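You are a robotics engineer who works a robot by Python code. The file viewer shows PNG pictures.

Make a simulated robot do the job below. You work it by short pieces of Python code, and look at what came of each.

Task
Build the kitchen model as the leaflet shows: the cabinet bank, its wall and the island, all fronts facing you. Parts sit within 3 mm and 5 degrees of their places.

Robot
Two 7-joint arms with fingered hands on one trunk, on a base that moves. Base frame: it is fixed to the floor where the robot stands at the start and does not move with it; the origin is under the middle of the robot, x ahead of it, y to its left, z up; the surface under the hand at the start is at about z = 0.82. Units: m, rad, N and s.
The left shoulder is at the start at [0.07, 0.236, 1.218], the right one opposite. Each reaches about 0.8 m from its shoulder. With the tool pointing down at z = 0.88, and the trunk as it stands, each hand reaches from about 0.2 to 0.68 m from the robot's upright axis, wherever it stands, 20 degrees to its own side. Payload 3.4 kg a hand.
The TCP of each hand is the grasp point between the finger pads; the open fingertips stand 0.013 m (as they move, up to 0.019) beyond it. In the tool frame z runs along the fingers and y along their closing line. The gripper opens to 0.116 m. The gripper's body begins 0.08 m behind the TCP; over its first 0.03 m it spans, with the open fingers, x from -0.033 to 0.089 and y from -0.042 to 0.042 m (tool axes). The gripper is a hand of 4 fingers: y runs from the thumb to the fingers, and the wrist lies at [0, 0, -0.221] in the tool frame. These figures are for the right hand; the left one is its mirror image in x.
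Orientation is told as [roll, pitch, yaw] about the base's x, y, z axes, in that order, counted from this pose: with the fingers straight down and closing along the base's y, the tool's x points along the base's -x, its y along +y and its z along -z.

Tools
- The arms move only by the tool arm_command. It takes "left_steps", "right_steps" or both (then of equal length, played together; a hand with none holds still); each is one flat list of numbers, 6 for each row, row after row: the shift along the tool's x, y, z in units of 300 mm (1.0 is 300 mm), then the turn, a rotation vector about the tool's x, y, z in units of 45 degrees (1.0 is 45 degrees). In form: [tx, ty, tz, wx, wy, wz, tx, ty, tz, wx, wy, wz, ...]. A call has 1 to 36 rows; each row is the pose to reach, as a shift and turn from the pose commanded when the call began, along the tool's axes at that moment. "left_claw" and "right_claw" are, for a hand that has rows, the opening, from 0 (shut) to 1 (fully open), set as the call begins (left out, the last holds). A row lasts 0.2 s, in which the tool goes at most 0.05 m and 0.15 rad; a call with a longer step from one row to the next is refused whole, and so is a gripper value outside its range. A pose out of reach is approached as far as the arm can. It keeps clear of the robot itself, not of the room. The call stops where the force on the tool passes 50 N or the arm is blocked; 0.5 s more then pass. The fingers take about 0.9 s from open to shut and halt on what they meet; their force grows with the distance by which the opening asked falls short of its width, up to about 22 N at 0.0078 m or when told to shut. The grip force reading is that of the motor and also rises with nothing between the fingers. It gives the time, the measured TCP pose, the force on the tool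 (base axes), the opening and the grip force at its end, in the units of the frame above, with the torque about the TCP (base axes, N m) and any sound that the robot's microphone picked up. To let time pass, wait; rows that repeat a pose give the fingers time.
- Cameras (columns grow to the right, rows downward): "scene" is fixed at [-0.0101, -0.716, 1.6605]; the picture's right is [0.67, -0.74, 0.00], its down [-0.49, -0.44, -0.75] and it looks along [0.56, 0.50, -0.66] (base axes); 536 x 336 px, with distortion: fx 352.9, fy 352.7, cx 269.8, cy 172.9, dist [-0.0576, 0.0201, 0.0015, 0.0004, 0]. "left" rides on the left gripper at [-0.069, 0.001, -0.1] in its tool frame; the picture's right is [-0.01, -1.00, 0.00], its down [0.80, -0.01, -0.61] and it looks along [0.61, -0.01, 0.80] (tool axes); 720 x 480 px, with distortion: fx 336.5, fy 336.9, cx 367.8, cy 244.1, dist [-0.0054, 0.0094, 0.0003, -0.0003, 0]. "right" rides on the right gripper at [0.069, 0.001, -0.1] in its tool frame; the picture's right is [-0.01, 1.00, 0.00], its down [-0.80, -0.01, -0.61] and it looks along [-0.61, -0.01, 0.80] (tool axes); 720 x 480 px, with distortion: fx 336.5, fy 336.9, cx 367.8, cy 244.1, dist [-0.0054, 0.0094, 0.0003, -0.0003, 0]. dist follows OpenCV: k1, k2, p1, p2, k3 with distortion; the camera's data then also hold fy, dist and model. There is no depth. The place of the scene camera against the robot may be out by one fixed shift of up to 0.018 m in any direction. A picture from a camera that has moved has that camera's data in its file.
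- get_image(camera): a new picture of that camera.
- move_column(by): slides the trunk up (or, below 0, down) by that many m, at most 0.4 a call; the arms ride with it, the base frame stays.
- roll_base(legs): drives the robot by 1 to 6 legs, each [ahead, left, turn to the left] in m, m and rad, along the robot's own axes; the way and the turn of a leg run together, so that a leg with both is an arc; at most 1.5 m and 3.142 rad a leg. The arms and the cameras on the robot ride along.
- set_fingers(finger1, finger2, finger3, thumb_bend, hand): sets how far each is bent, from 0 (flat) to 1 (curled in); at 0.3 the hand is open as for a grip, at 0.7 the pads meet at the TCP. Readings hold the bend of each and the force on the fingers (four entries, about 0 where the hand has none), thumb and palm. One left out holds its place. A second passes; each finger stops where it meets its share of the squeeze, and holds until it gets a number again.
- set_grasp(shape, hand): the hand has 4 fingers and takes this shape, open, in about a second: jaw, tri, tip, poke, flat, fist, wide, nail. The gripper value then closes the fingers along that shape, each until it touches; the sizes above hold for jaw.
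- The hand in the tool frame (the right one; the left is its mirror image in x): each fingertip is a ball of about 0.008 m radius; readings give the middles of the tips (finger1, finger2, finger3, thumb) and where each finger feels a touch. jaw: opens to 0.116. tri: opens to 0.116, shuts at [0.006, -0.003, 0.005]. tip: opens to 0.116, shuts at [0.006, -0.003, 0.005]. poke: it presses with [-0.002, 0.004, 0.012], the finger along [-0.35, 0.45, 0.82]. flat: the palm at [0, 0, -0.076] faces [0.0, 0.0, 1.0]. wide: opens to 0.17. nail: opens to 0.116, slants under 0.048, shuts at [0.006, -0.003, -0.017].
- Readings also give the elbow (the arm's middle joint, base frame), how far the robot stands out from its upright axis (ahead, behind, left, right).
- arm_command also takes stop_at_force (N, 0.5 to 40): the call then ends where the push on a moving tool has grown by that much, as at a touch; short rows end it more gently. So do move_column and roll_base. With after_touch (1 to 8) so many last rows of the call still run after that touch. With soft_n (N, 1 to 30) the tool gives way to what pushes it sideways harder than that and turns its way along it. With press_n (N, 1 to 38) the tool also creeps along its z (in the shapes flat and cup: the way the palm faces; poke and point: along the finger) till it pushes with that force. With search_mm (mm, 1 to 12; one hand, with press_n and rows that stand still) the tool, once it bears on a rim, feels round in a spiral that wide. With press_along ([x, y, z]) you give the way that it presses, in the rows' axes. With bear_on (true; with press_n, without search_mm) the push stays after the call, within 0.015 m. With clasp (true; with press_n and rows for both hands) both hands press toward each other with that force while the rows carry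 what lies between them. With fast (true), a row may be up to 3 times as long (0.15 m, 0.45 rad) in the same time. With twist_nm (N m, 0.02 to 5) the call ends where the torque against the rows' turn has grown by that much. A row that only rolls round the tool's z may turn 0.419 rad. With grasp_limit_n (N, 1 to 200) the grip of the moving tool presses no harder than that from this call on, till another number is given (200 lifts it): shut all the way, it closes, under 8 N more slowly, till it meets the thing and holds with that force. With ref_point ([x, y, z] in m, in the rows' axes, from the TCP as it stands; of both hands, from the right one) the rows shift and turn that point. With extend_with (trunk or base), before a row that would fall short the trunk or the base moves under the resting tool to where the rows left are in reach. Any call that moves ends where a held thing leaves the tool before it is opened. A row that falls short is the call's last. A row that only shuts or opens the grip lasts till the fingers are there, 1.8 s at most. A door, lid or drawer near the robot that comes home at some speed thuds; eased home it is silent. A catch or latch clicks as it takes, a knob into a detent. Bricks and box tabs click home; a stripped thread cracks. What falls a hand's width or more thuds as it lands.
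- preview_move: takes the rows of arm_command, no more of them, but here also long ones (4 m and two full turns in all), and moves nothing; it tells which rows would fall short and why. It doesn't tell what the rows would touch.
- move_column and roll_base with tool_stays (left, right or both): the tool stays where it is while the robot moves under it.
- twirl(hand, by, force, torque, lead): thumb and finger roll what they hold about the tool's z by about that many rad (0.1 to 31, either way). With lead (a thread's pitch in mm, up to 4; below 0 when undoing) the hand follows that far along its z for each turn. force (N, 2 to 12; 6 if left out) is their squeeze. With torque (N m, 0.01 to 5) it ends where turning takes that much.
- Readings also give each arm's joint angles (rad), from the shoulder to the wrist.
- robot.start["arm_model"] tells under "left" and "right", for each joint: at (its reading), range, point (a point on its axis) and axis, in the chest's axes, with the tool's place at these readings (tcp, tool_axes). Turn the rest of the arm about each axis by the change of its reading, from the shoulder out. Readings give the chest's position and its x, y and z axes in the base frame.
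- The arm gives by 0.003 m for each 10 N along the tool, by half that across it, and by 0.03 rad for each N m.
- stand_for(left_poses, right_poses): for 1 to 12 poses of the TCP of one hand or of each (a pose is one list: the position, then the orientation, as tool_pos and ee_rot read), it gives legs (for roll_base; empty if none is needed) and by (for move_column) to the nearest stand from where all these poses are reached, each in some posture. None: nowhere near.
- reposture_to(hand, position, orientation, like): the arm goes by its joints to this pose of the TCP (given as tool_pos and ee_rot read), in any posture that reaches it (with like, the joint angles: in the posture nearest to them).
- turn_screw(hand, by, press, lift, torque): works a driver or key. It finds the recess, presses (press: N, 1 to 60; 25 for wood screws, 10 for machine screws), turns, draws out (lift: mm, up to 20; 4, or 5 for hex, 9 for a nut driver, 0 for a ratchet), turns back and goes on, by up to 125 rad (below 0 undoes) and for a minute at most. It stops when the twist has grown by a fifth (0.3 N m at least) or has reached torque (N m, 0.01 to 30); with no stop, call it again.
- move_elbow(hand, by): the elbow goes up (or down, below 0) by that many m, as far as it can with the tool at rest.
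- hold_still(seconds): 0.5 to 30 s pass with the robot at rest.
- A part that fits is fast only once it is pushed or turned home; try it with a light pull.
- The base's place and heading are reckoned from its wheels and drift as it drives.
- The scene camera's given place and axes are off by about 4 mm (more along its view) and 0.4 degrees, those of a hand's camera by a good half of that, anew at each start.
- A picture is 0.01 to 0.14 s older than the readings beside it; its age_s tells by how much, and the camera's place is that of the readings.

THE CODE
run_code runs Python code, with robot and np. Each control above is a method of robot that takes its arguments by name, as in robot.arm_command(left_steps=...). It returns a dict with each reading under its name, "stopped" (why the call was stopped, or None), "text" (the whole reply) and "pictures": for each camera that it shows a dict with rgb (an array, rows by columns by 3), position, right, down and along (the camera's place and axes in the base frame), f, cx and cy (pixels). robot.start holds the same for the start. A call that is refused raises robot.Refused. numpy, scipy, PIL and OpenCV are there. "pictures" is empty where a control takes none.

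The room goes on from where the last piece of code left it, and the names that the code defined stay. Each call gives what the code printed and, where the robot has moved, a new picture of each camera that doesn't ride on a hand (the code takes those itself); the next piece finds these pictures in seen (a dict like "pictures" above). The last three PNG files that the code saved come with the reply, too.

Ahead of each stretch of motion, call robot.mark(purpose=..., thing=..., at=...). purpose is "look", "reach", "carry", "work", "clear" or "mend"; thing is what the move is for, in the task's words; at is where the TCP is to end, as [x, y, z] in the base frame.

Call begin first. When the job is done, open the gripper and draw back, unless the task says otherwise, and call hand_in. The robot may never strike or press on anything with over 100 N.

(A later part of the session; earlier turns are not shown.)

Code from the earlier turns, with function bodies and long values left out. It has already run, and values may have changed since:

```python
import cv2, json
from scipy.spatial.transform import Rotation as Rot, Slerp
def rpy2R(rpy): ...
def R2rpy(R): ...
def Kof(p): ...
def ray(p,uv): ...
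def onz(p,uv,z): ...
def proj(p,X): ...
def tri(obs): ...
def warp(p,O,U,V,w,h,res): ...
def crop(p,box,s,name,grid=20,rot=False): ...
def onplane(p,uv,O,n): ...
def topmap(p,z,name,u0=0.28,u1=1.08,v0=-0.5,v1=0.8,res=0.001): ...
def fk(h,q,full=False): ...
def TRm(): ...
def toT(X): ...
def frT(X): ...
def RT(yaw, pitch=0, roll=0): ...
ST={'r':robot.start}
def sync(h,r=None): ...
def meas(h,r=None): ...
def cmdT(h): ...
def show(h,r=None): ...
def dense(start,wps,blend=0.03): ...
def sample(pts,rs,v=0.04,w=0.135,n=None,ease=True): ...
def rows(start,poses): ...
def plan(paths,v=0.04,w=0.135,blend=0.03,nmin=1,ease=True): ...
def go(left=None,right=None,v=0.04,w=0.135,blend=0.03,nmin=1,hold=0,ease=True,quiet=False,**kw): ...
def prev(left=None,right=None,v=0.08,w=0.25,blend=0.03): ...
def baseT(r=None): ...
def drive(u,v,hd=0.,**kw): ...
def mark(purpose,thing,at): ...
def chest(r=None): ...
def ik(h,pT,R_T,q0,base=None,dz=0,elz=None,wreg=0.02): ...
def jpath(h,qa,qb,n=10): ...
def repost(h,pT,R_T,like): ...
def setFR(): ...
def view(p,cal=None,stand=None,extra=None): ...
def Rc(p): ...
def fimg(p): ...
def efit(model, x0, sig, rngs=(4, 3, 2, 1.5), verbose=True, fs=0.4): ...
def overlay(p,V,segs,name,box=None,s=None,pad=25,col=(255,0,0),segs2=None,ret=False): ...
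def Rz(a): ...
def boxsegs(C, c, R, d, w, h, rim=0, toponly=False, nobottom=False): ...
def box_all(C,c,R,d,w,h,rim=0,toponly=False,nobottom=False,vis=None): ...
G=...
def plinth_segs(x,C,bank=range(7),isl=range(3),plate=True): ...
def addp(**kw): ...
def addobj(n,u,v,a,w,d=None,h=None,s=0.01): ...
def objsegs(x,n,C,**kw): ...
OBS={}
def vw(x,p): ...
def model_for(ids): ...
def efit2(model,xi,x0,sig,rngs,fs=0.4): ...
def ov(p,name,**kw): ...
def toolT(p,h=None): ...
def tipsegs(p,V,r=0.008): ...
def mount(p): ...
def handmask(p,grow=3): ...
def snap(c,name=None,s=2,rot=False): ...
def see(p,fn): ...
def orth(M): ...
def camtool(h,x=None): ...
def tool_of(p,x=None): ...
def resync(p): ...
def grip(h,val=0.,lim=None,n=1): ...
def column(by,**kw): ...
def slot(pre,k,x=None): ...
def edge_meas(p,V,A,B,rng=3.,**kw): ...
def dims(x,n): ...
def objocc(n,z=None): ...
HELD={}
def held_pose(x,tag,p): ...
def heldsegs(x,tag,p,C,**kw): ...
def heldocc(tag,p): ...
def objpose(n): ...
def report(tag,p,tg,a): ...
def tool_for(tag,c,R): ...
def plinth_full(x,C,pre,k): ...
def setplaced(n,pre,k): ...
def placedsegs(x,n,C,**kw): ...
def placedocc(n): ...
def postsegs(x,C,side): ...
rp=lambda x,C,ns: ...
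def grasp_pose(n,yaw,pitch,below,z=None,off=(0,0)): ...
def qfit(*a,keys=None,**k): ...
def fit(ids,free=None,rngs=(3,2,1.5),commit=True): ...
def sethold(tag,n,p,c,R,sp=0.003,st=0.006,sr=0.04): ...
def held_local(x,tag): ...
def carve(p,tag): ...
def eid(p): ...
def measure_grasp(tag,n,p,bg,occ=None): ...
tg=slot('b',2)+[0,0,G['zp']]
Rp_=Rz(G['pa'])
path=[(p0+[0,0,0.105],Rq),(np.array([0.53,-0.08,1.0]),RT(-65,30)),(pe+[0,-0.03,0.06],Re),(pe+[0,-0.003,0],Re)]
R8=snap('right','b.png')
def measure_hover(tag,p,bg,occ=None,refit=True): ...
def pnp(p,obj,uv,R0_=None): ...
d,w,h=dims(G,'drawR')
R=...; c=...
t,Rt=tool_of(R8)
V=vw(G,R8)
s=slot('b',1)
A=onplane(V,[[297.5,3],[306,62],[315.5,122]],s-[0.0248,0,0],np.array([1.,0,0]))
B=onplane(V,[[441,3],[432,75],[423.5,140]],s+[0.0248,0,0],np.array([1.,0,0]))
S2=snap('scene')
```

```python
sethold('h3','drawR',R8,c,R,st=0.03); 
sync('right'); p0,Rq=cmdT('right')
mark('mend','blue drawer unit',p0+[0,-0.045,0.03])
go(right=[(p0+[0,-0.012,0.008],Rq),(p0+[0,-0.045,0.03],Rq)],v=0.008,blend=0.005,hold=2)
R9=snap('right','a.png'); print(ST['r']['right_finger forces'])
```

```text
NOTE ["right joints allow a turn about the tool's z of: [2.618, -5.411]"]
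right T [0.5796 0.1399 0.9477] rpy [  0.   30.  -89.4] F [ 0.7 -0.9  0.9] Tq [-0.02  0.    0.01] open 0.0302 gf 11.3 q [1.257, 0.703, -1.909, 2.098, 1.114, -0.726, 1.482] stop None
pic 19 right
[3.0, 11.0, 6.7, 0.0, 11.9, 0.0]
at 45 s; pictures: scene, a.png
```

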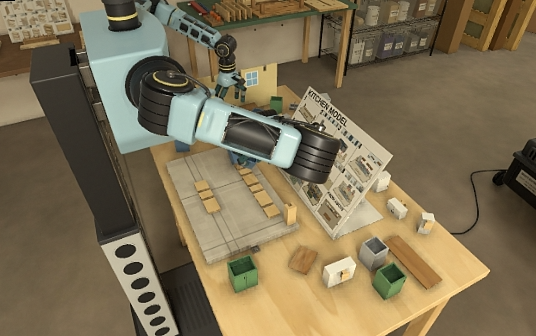

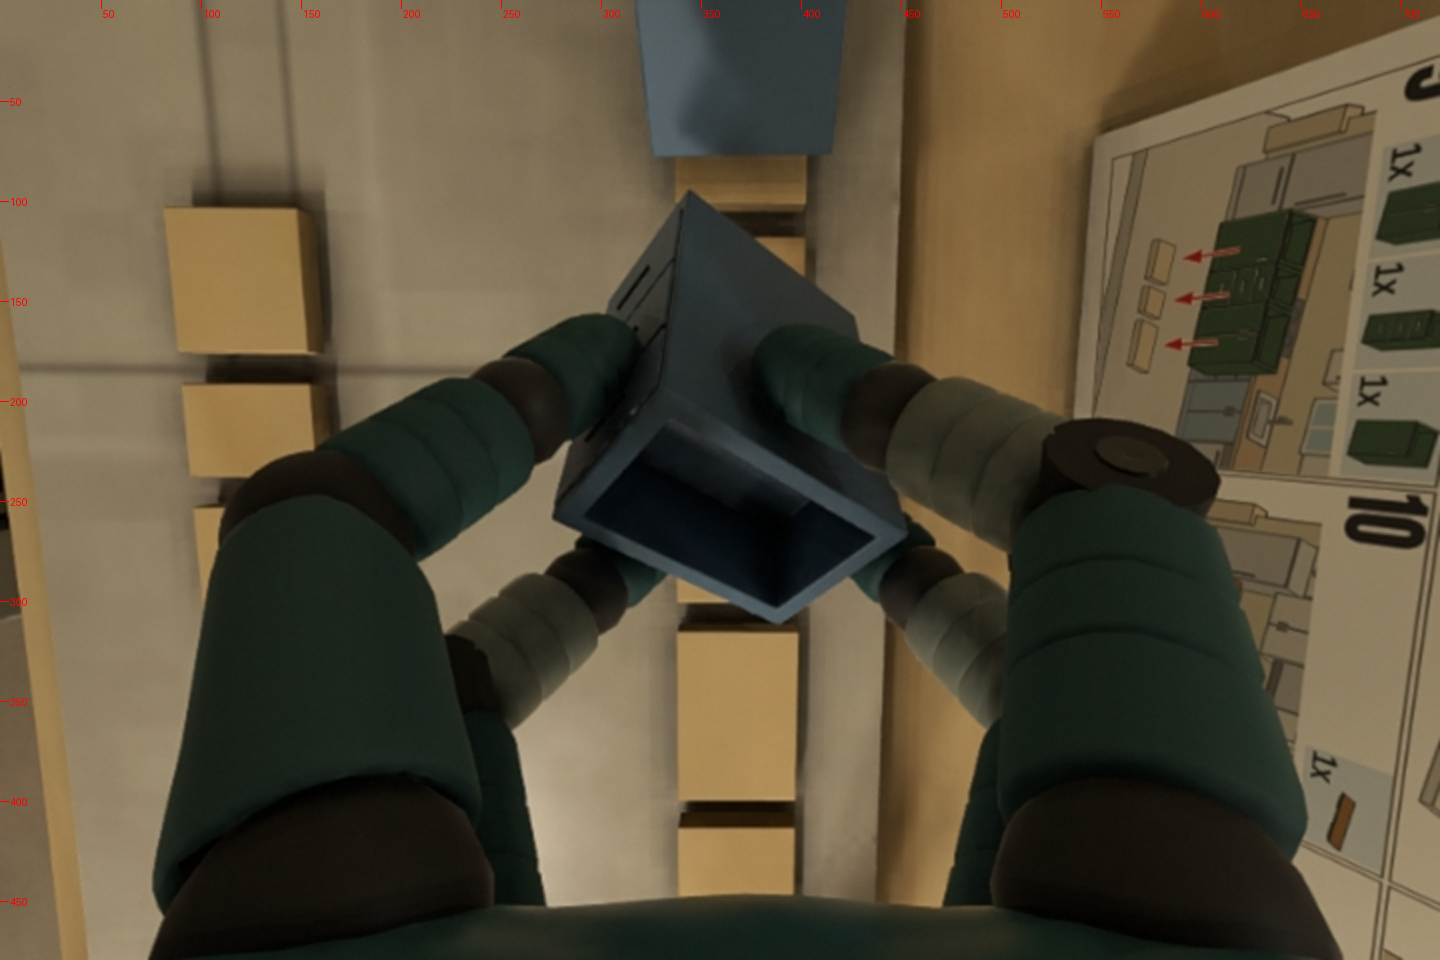

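```python
def heldsegs(x,tag,p,C,**kw):
    n=HELD[tag][0]; c,R=held_pose(x,tag,p); d,w,h=dims(x,n)
    return box_all(C,c,R,d,w,h,x['rim'] if n+'_h' not in x else 0,**kw)
def tiltpose(x,m): return np.array([x[m+'_x'],x[m+'_y'],x[m+'_zz']]),Rot.from_euler('xyz',[x[m+'_r'],x[m+'_p'],x[m+'_w_']]).as_matrix()
def tiltsegs(x,m,n,C):
    c,R=tiltpose(x,m); d,w,h=dims(x,n); S=box_all(C,c,R,d,w,h,0)
    l=R.T@(C-c)
    if l[2]>h: S=box_all(C,c,R,d,w,h,x['rim'])
    return S
def addtilt(m,c,e): addp(**{m+'_x':(c[0],0.004),m+'_y':(c[1],0.004),m+'_zz':(c[2],0.004),m+'_r':(e[0],0.08),m+'_p':(e[1],0.02),m+'_w_':(e[2],0.03)})
addtilt('b1t',[0.578,0.237,0.857],[np.radians(-46),0,0])
def measure_hover(tag,p,bg,occ=None,refit=True,carv=True,rng=(4,2,1.5)):
    if carv: carve(p,tag)
    see(p,lambda x,C:heldsegs(x,tag,p,C)); p['occ']=lambda:[heldocc(tag,p)]+(occ() if occ else [])
    if refit: qfit([p['id']],free=[tag+'_'],rngs=rng,keys=[tag])
    OBS[p['id']]=(p,lambda x,C:heldsegs(x,tag,p,C)+bg(x,C))
    qfit([p['id']],free=[eid(p)],rngs=(6,4,2,1.5)); print('e',[round(float(G[eid(p)+str(k)]),4) for k in range(6)])
measure_hover('h3',R9,lambda x,C:plinth_segs(x,C,[2,3,4,5,6],[0,1,2]),rng=(6,4,2,1.5))
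f0=OBS[R9['id']][1]
OBS[R9['id']]=(R9,lambda x,C:f0(x,C)+tiltsegs(x,'b1t','blue1',C))
qfit([R9['id']],free=['b1t'],rngs=(10,6,3,2),keys=['b1t'])
ov(R9,'a.png',box=(60,0,520,480))
tg=slot('b',2)+[0,0,G['zp']]
pe,Re=tool_for('h3',tg+[0,0,0.006],Rp_); print(pe,np.degrees(R2rpy(Re)))
prev(right=[(pe+[0,-0.015,0.02],Re),(pe,Re),(pe-[0,0,0.016],Re)])
```

```text
n 219 med px 0.19 h3_p0=0.0052(0.1) h3_r0=-0.0458(1.3) h3_p1=0.0009(0.1) h3_r1=-0.0257(1.0) h3_p2=0.0593(0.1) h3_r2=0.0117(2.5)
n 422 med px 0.13
e [0.0012, 0.0, -0.0011, 0.0008, -0.001, -0.0003]
n 677 med px 0.15 b1t_x=0.5815(0.4) b1t_y=0.2356(1.2) b1t_zz=0.8542(0.7) b1t_r=-0.8110(50.9) b1t_p=-0.0066(14.9) b1t_w_=0.0133(8.5)
[0.5793 0.1932 0.9134] [ -0.2828  -7.2747 -52.154 ]
5 rows: every row is in reach
right fingertips at the last pose, as now bent (base frame): [[0.614, -0.011, 0.892], [0.639, -0.044, 0.893], [0.598, -0.056, 0.895], [0.582, -0.021, 0.889]]
at 45 s; pictures: scene, a.png
```

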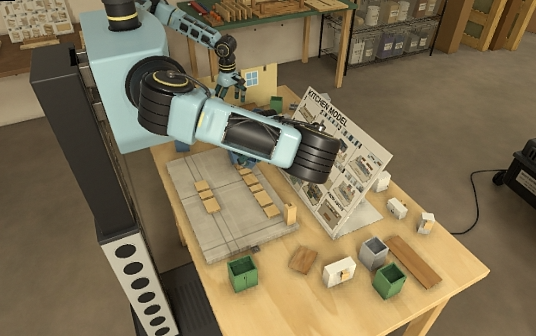

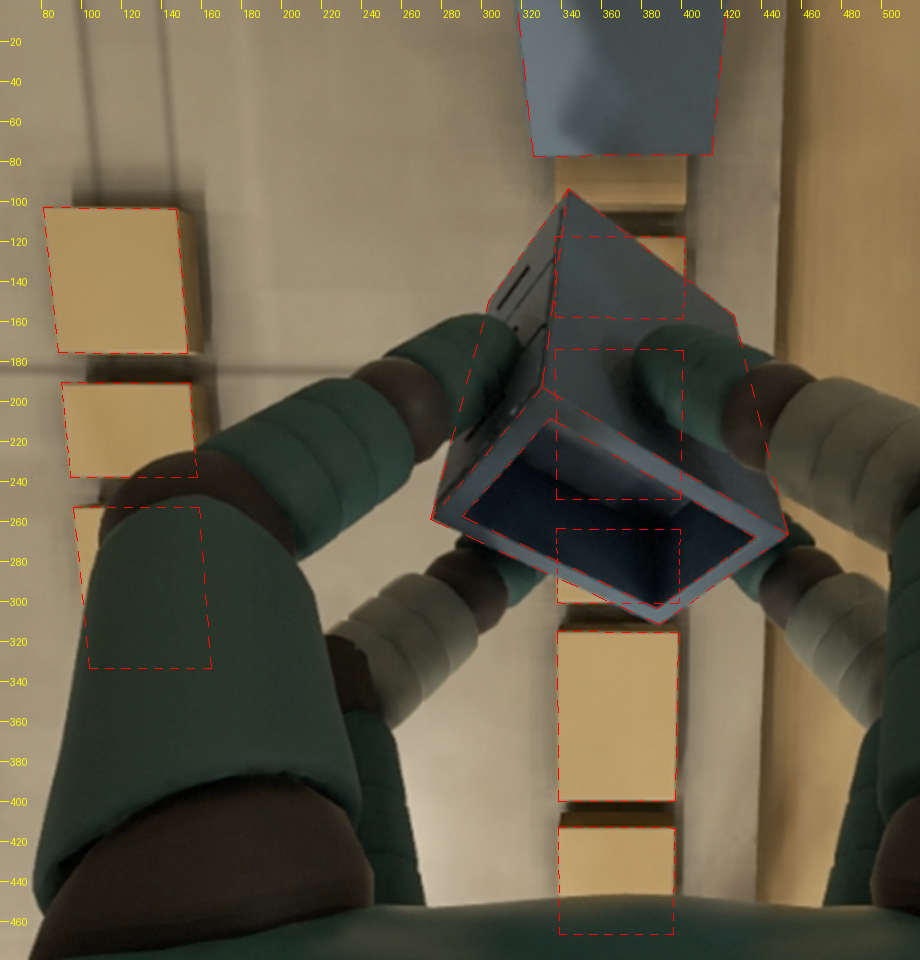

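```python
resync(R9)
mark('carry','blue drawer unit',pe-[0,0,0.015])
go(right=[(pe+[0,-0.018,0.02],Re),(pe,Re)],v=0.025,blend=0.012,hold=1)
R10=snap('right')
measure_hover('h3',R10,lambda x,C:plinth_segs(x,C,[1,3,4,5,6],[0,1,2]),lambda:[(tiltpose(G,'b1t')[0]+tiltpose(G,'b1t')[1]@[0,0,0.036],tiltpose(G,'b1t')[1],np.array(dims(G,'blue1'))/2)])
report('h3',R10,tg,G['pa'])
V=vw(G,R10); overlay(R10,V,OBS[R10['id']][1](G,V['position']),'a.png',box=(0,0,720,480),segs2=tiltsegs(G,'b1t','blue1',V['position']))
```

```text
tool by camera [0.5784 0.1413 0.9473] [  0.03  29.85 -89.39]
NOTE ["right joints allow a turn about the tool's z of: [2.618, -4.189]"]
right T [0.5804 0.1941 0.9133] rpy [ -0.5  -7.3 -52. ] F [ 0.2 -0.   0.4] Tq [0.02 0.07 0.04] open 0.0302 gf 10.8 q [1.37, -0.042, -2.019, 1.639, 1.267, -1.272, 1.136] stop None
pic 20 right
n 336 med px 0.19 h3_p0=0.0049(0.1) h3_r0=-0.0512(1.0) h3_p1=0.0009(0.1) h3_r1=-0.0281(0.9) h3_p2=0.0594(0.1) h3_r2=0.0139(2.0)
n 348 med px 0.15
e [-0.0, 0.0009, 0.0005, 0.0007, -0.0006, 0.0006]
part bottom [0.5811 0.1926 0.8544] minus target [-0.1  0.9  6.5] rot [-0.3  -0.15  0.22]
at 48 s; pictures: scene, a.png
```

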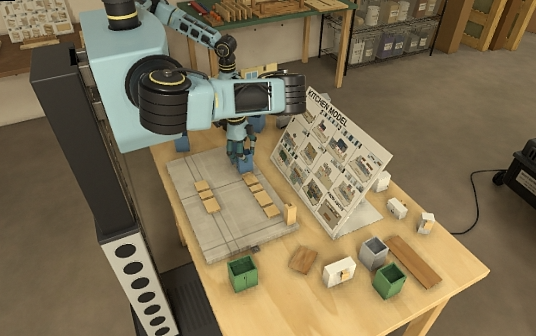

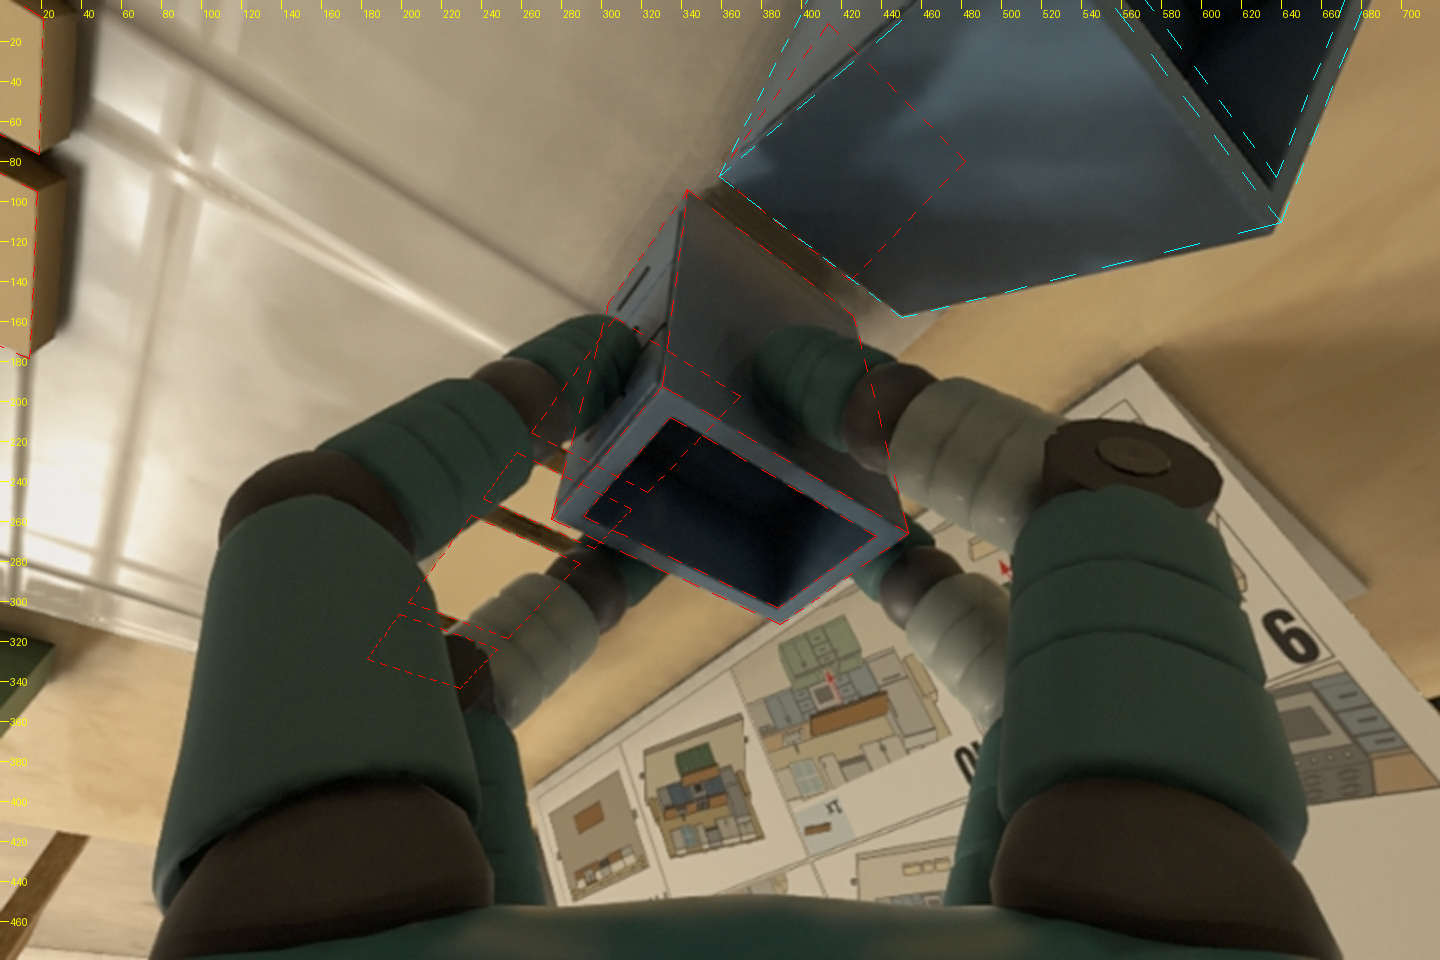

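```python
def insert(h,tag,p,tg,Rg,top=0.003,depth=0.014,F=4,**kw):
    resync(p)
    go(**{h:[tool_for(tag,tg+[0,0,top],Rg),tool_for(tag,tg+[0,0,-depth],Rg)]},v=0.003,blend=0,stop_at_force=F,**kw)
    t,R=meas(h); l,Rl=held_local(G,tag); print('part bottom by reading minus target',((t+R@l-tg)*1000).round(1))
insert('right','h3',R10,tg,Rp_)
R11=snap('right')
measure_hover('h3',R11,lambda x,C:plinth_segs(x,C,[3,4,5,6],[0,1,2]))
report('h3',R11,tg,G['pa'])
V=vw(G,R11); overlay(R11,V,OBS[R11['id']][1](G,V['position']),'a.png',box=(0,0,720,480))
```

```text
tool by camera [0.579  0.1943 0.9139] [ -0.27  -7.27 -52.07]
STOPPED stopped in row 8 (right hand): the force on the tool changed by as much as was asked; the commanded pose now lies on the row's line, as far along as the tool got
NOTE ["right joints allow a turn about the tool's z of: [2.618, -4.189]", "stopped in row 8 (right hand): the force on the tool changed by as much as was asked; the commanded pose now lies on the row's line, as far along as the tool got"]
right T [0.58   0.1927 0.898 ] rpy [ -0.1  -6.8 -52.2] F [-0.4  0.6 -0.1] Tq [ 0.01  0.04 -0.01] open 0.0307 gf 10.5 q [1.353, -0.047, -2.053, 1.613, 1.25, -1.23, 1.136] stop stopped in row 8 (right hand): the force on the tool changed by as much as was asked; the commanded pose now lies on the row's line, as far along as the tool got
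part bottom by reading minus target [ 0.7 -0.3 -9.5]
pic 21 right
n 337 med px 0.19 h3_p0=0.0051(0.1) h3_r0=-0.0509(1.0) h3_p1=0.0008(0.1) h3_r1=-0.0245(0.9) h3_p2=0.0593(0.1) h3_r2=0.0085(1.9)
n 352 med px 0.18
e [-0.0003, 0.0004, -0.0001, 0.0003, 0.0002, 0.0001]
part bottom [0.5803 0.1915 0.8389] minus target [-0.9 -0.3 -9. ] rot [ 0.03  0.14 -0.21]
at 50 s; pictures: scene, a.png
```

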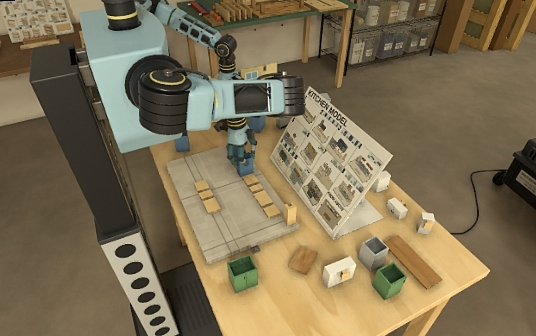

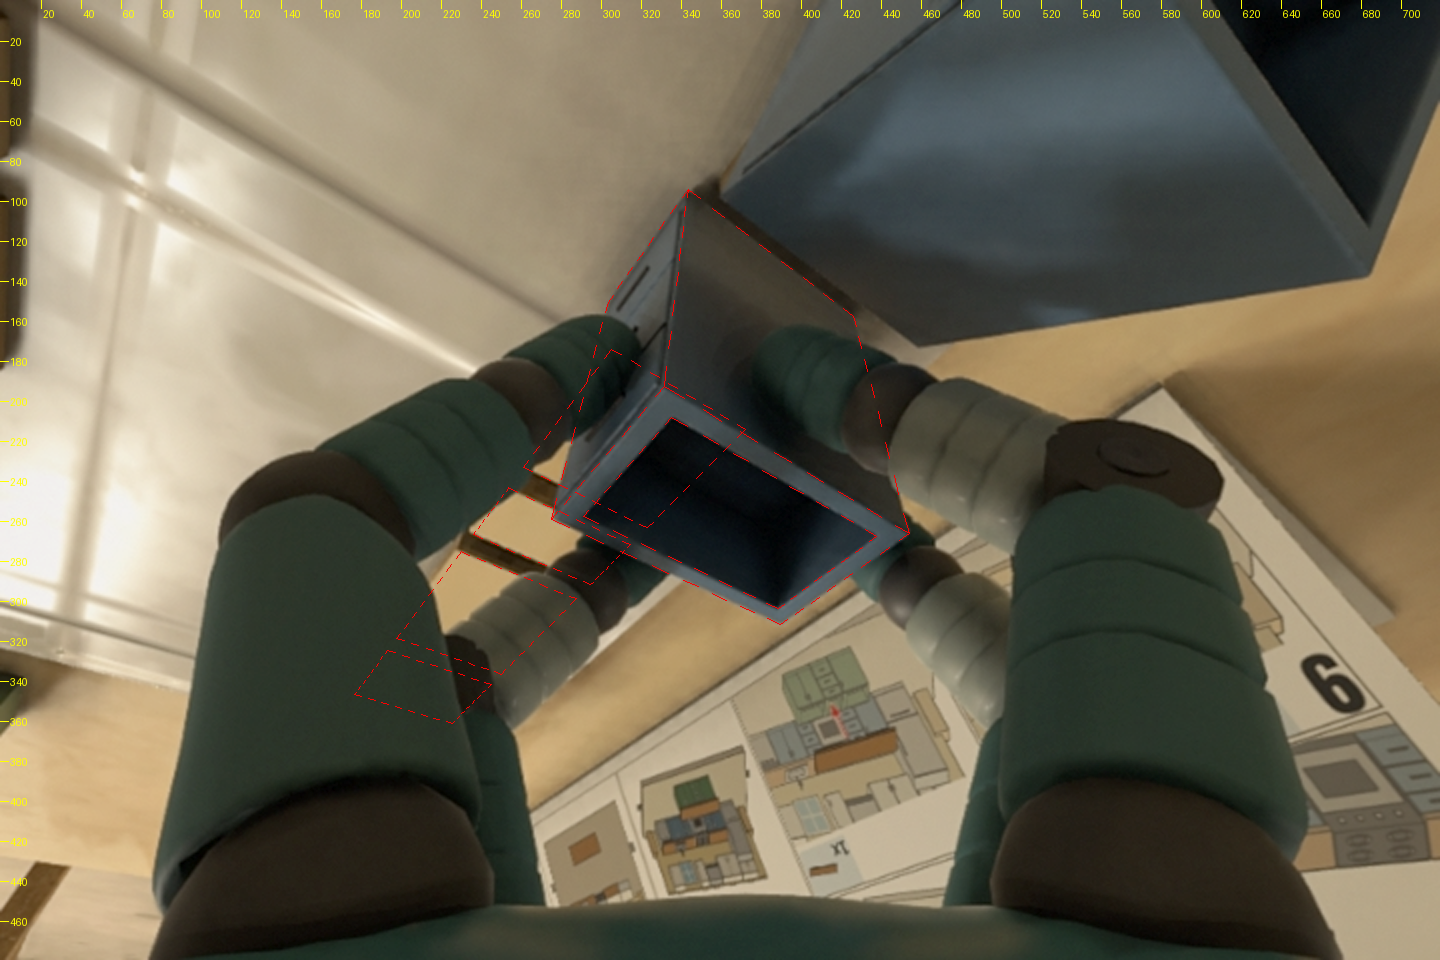

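```python
setplaced('drawR','b',2)
f0=OBS[R11['id']][1]; G['b1t_r']=np.radians(-43.5)
OBS[R11['id']]=(R11,lambda x,C:tiltsegs(x,'b1t','blue1',C)); 
OBS[R10['id']]=(R10,lambda x,C:tiltsegs(x,'b1t','blue1',C))
qfit([R9['id'],R10['id'],R11['id']],free=['b1t'],rngs=(10,6,3,2),keys=['b1t'])
p0,Rq=cmdT('right')
mark('clear','blue drawer unit',p0+[0,0,0.06])
grip('right',0.43)
c,R=tiltpose(G,'b1t'); Rg=R@RT(-90,21); gp=c+R@[0,0,G['H']-0.017]-Rg@[0,0,0.004]; print(gp,np.degrees(R2rpy(Rg)))
pre=gp+R@[0,0,0.015]+[0,0,0.04]
RP=[(p0+[0,0,0.06],Rq),([0.59,-0.15,1.0],RT(-60)),([0.745,-0.30,0.965],RT(-85.6))]
LP=[([0.63,0.44,0.99],RT(-78,-8)),(pre,Rg)]
prev(left=LP,right=RP)
```

```text
n 566 med px 0.22 b1t_x=0.5813(0.1) b1t_y=0.2369(0.0) b1t_zz=0.8545(0.1) b1t_r=-0.7329(1.0) b1t_p=-0.0492(1.6) b1t_w_=0.0251(2.2)
right T [0.5781 0.1925 0.8963] rpy [ -0.1  -6.9 -52.2] F [-1.   0.   0.2] Tq [ 0.   -0.01 -0.02] open 0.0505 gf 0.0 q [1.351, -0.047, -2.054, 1.616, 1.246, -1.23, 1.14] stop None
tips [[0.0187, 0.0331, 0.0034], [-0.0192, 0.034, 0.0052], [-0.0192, -0.0321, 0.0043], [0.0191, -0.0327, 0.0046]] ff [0.0, 0.1, 0.1, 0.1, 0.0, 0.0]
[0.5782 0.2749 0.8989] [  3.0196 -20.9678 -89.643 ]
9 rows: every row is in reach
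left fingertips at the last pose, as now bent (base frame): [[0.679, 0.018, 0.953], [0.691, 0.051, 0.94], [0.605, 0.084, 0.936], [0.592, 0.051, 0.95]]
right fingertips at the last pose, as now bent (base frame): [[0.619, -0.544, 0.96], [0.609, -0.581, 0.959], [0.546, -0.561, 0.96], [0.556, -0.525, 0.96]]
at 51 s; pictures: scene
```

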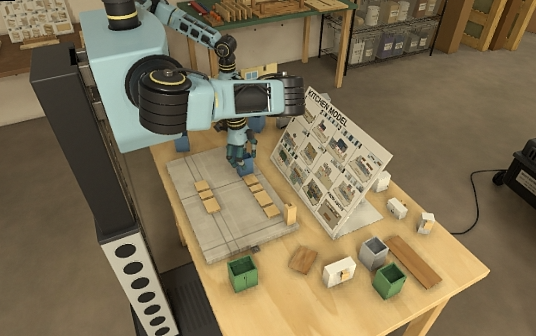

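```python
mark('mend','blue cabinet',gp)
resync(snap('left'))
go(left=LP,right=RP,blend=0.025)
L10=snap('left','b.png'); R12=snap('right','c.png')
def tiltocc(m,n):
    c,R=tiltpose(G,m); d=np.array(dims(G,n)); return (c+R@[0,0,d[2]/2],R,d/2)
see(L10,lambda x,C:plinth_segs(x,C,[0],[0,1,2])+postsegs(x,C,'l')+tiltsegs(x,'b1t','blue1',C)+placedsegs(x,'drawR',C)); L10['occ']=lambda:[tiltocc('b1t','blue1'),placedocc('drawR')]
qfit([L10['id']],free=[eid(L10),'b1t','drawRP'],rngs=(6,4,2,1.5),keys=['b1t','drawRP'])
print(slot('b',2)); ov(L10,'a.png')
```

```text
pic 22 left
tool by camera [0.6505 0.488  0.9483] [  0.    -0.09 -72.69]
NOTE ["left joints allow a turn about the tool's z of: [1.222, -5.061]", "right joints allow a turn about the tool's z of: [2.793, -3.142]"]
left T [0.5763 0.2842 0.95  ] rpy [  2.9 -21.1 -89.6] F [-0.   0.1  0. ] Tq [ 0.01 -0.01  0.01] open 0.0754 gf 0.2 q [1.386, 1.157, -2.04, 2.292, -2.002, 0.794, -1.913] stop None
right T [ 0.7454 -0.3004  0.9631] rpy [  0.    0.1 -85.7] F [-1.  -0.3 -0.1] Tq [ 0.    0.   -0.01] open 0.0504 gf 0.2 q [1.599, 1.117, -2.079, 1.363, 1.693, -1.098, 0.14] stop None
pic 23 left
pic 24 right
n 515 med px 0.17 b1t_x=0.5825(0.3) b1t_y=0.2365(0.1) b1t_zz=0.8543(0.3) b1t_r=-0.7857(2.8) b1t_p=-0.0897(7.7) b1t_w_=0.0377(4.3) drawRP_u=0.5816(0.1) drawRP_v=0.1917(0.1) drawRP_a=0.24deg(0.19)
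[0.5812 0.1918 0.    ]
at 56 s; pictures: scene, b.png, c.png, a.png
```

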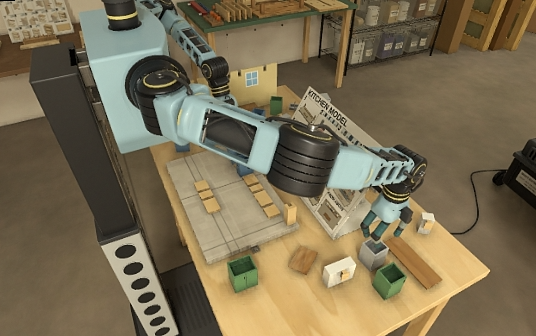

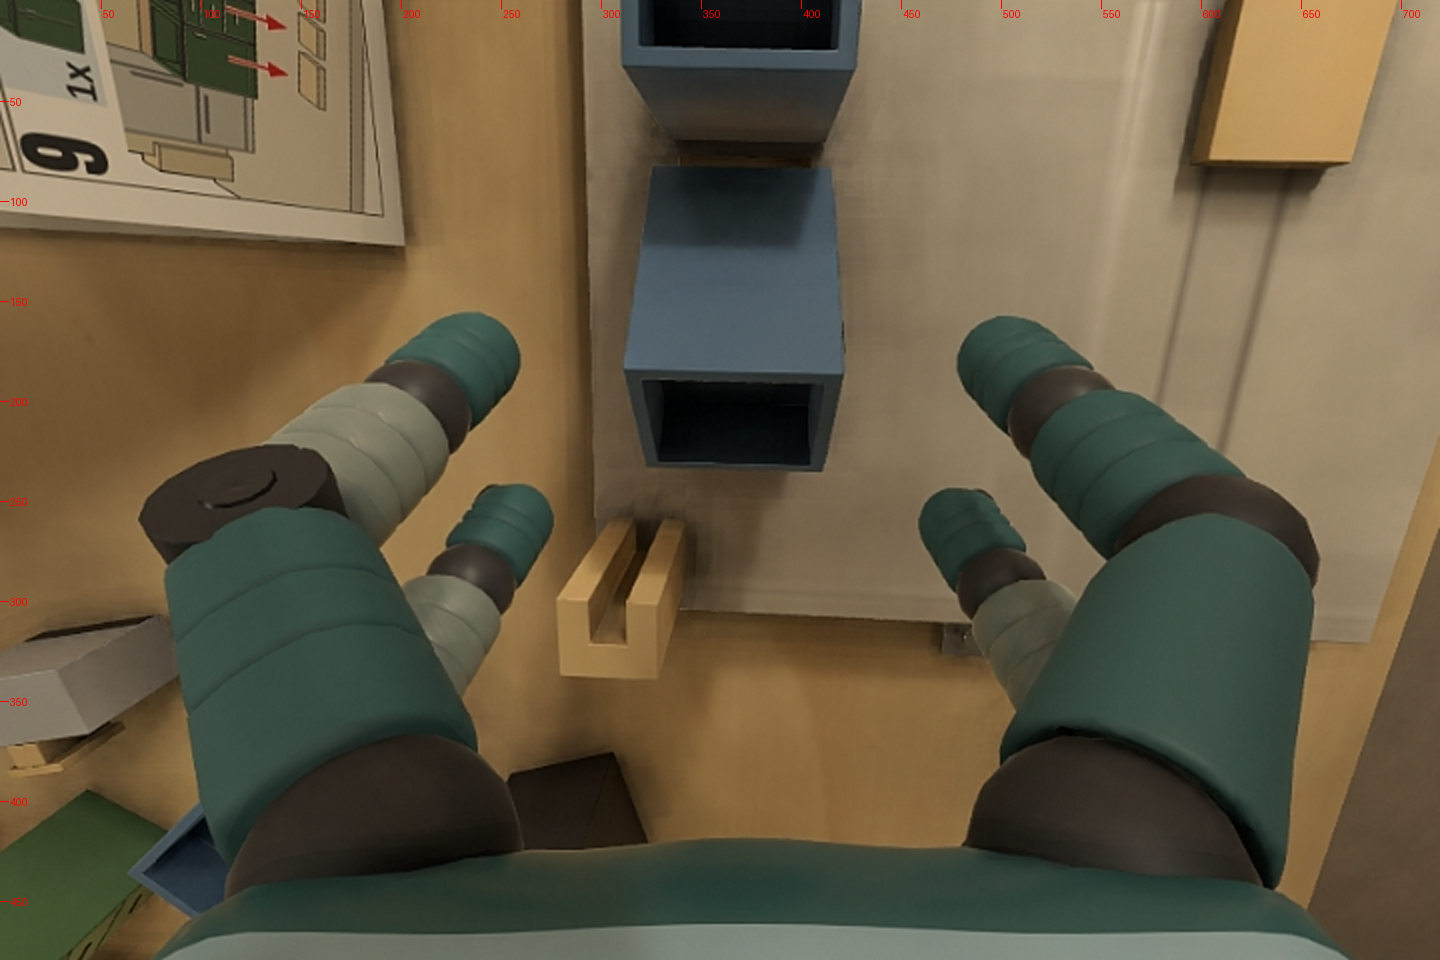

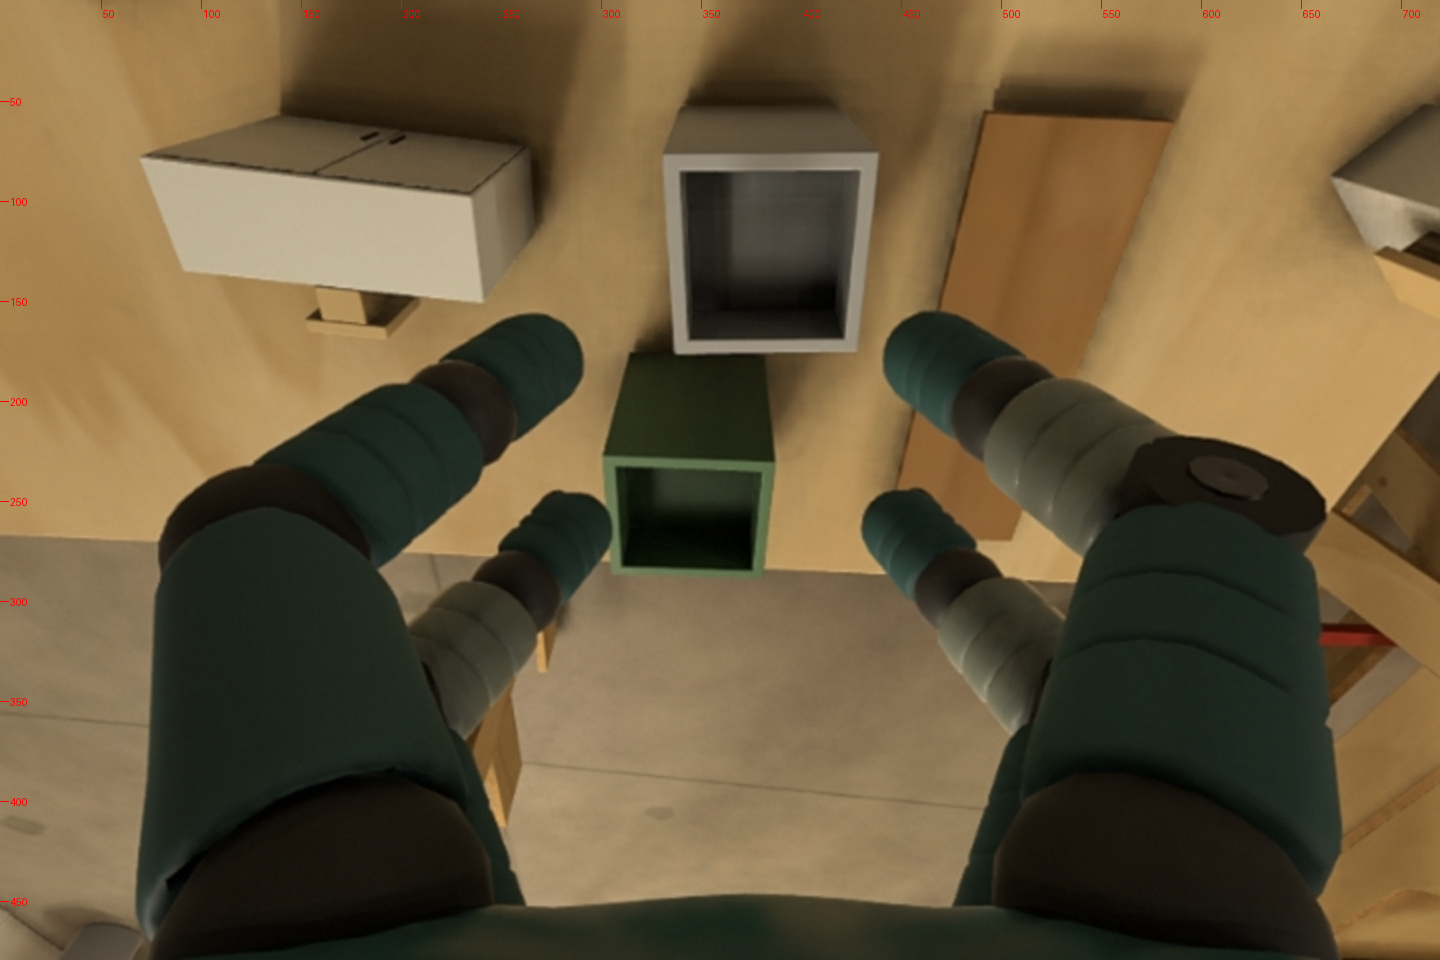

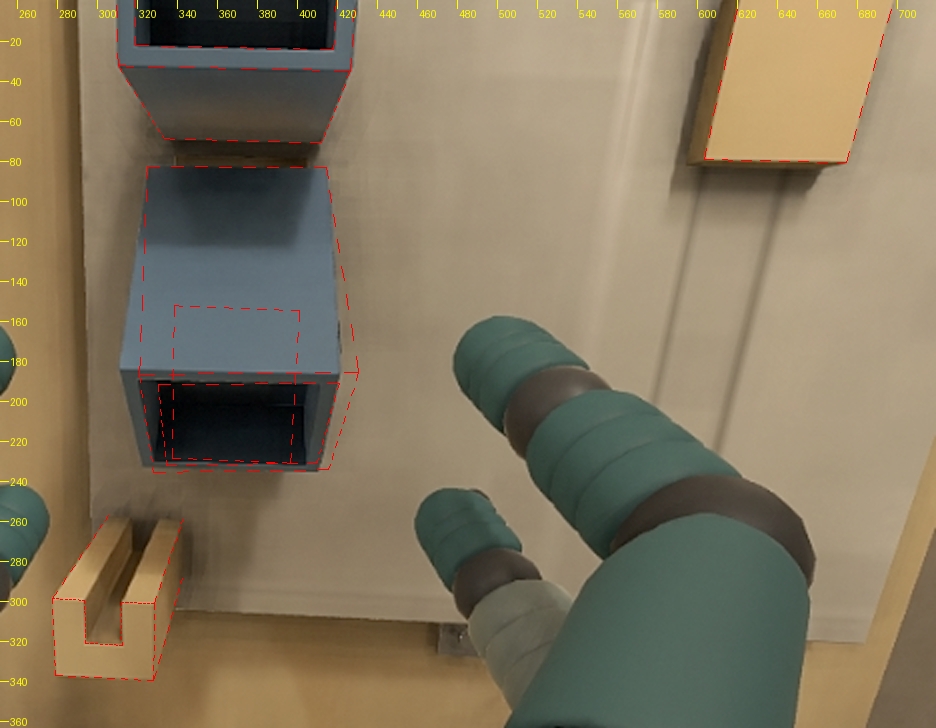

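```python
d,w,h=dims(G,'blue1')
c,R=pnp(L10,[[d/2,-w/2,0],[-d/2,-w/2,0],[d/2,-w/2,h],[-d/2,-w/2,h],[d/2,w/2,h],[-d/2,w/2,h]],[[325.3,83],[415.5,83.7],[311.3,184.5],[421.7,186],[322.7,232.7],[411.5,235]])
addtilt('b1t',c,Rot.from_matrix(R).as_euler('xyz'))
qfit([L10['id']],free=[eid(L10),'b1t'],rngs=(2,1.5),keys=['b1t'])
ov(L10,'a.png',box=(260,40,480,260))
c,R=tiltpose(G,'b1t'); Rg=R@RT(-90,21); gp=c+R@[0,0,G['H']-0.017]-Rg@[0,0,0.004]; print(gp,np.degrees(R2rpy(Rg)))
```

```text
res [[0.4, -0.6], [-0.6, -0.2], [0.3, -0.4], [-0.4, 0.1], [0.7, 0.8], [-0.4, 0.4]]
n 660 med px 0.17 b1t_x=0.5814(0.2) b1t_y=0.2364(0.1) b1t_zz=0.8543(0.2) b1t_r=-0.7790(1.7) b1t_p=-0.0154(4.2) b1t_w_=0.0136(2.1)
[0.5802 0.2766 0.8969] [  0.9637 -23.6322 -89.6095]
at 56 s; pictures: a.png
```

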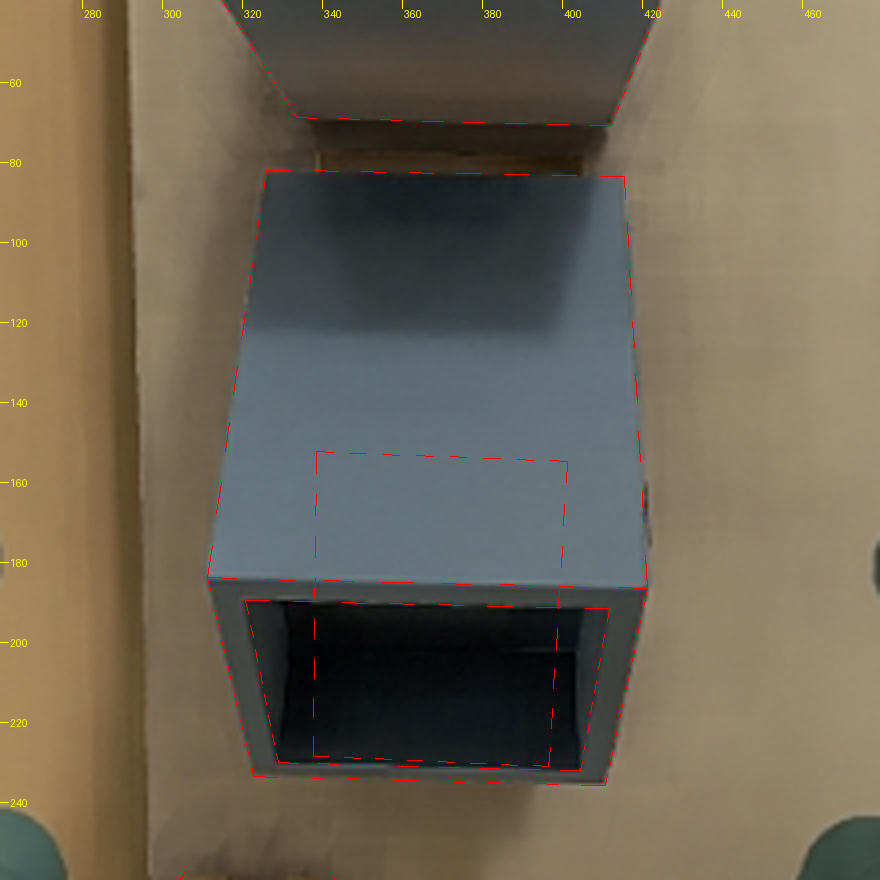

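```python
resync(L10)
go(left=[(gp+[0,0.004,0.025],Rg),(gp,Rg)],v=0.02,blend=0.01)
grip('left',0.33,14)
L11=snap('left','b.png')
bg=lambda x,C:plinth_segs(x,C,[],[0,1,2])+postsegs(x,C,'l')+placedsegs(x,'drawR',C)
see(L11,bg); L11['occ']=lambda:[tiltocc('b1t','blue1'),placedocc('drawR')]
qfit([L11['id']],free=[eid(L11)],rngs=(5,3,2))
sethold('h4','blue1',L11,*tiltpose(G,'b1t'),st=0.03)
measure_hover('h4',L11,bg,lambda:[placedocc('drawR')],rng=(6,4,2,1.5))
c,R=held_pose(G,'h4',L11); print(c,np.degrees(Rot.from_matrix(R).as_euler('xyz')))
def tipsin(tag,h):
    l,Rl=held_local(G,tag); print('tips in part',[(Rl.T@(np.array(f)-l)*1000).round(1).tolist() for f in ST['r'][h+'_fingertips']])
tipsin('h4','left'); ov(L11,'a.png')
```

```text
tool by camera [0.5767 0.2837 0.9508] [  2.78 -21.17 -89.55]
NOTE ["left joints allow a turn about the tool's z of: [1.222, -5.236]"]
left T [0.5795 0.2764 0.8964] rpy [  1.4 -23.4 -89.8] F [-0.1 -0.5 -0.1] Tq [-0.03 -0.03  0.01] open 0.0754 gf 0.0 q [1.26, 1.044, -2.059, 2.112, -2.011, 0.651, -1.965] stop None
left T [0.5798 0.2764 0.896 ] rpy [  1.3 -23.4 -89.8] F [ 0.7  0.3 -0.5] Tq [ 0.01 -0.01  0.01] open 0.0449 gf 13.9 q [1.26, 1.044, -2.059, 2.11, -2.009, 0.649, -1.965] stop None
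tips [[-0.0185, 0.0304, 0.0035], [0.0188, 0.03, 0.0047], [0.0192, -0.0293, 0.0042], [-0.0189, -0.0303, 0.0038]] ff [12.2, 12.0, 11.5, 0.0, 12.8, 0.0]
['left_touch: [[-0.0188, 0.025, 0.0035], [0.0189, 0.0253, 0.0035], [0.0185, -0.0254, 0.0038], [-0.0189, -0.0251, 0.0037]]']
pic 25 left
n 262 med px 0.17
n 291 med px 0.26 h4_p0=-0.0188(0.1) h4_r0=0.0022(1.1) h4_p1=0.0003(0.1) h4_r1=0.0055(1.9) h4_p2=0.0542(0.1) h4_r2=0.0075(3.1)
n 497 med px 0.19
e [-0.0, 0.0001, 0.0012, -0.0016, -0.0008, -0.0004]
[0.5815 0.2367 0.8542] [-44.508   -0.3557   0.8592]
tips in part [[29.6, -18.2, 47.6], [29.5, 17.0, 59.9], [-29.8, 17.8, 60.1], [-31.1, -17.9, 46.7]]
at 58 s; pictures: scene, b.png, a.png
```

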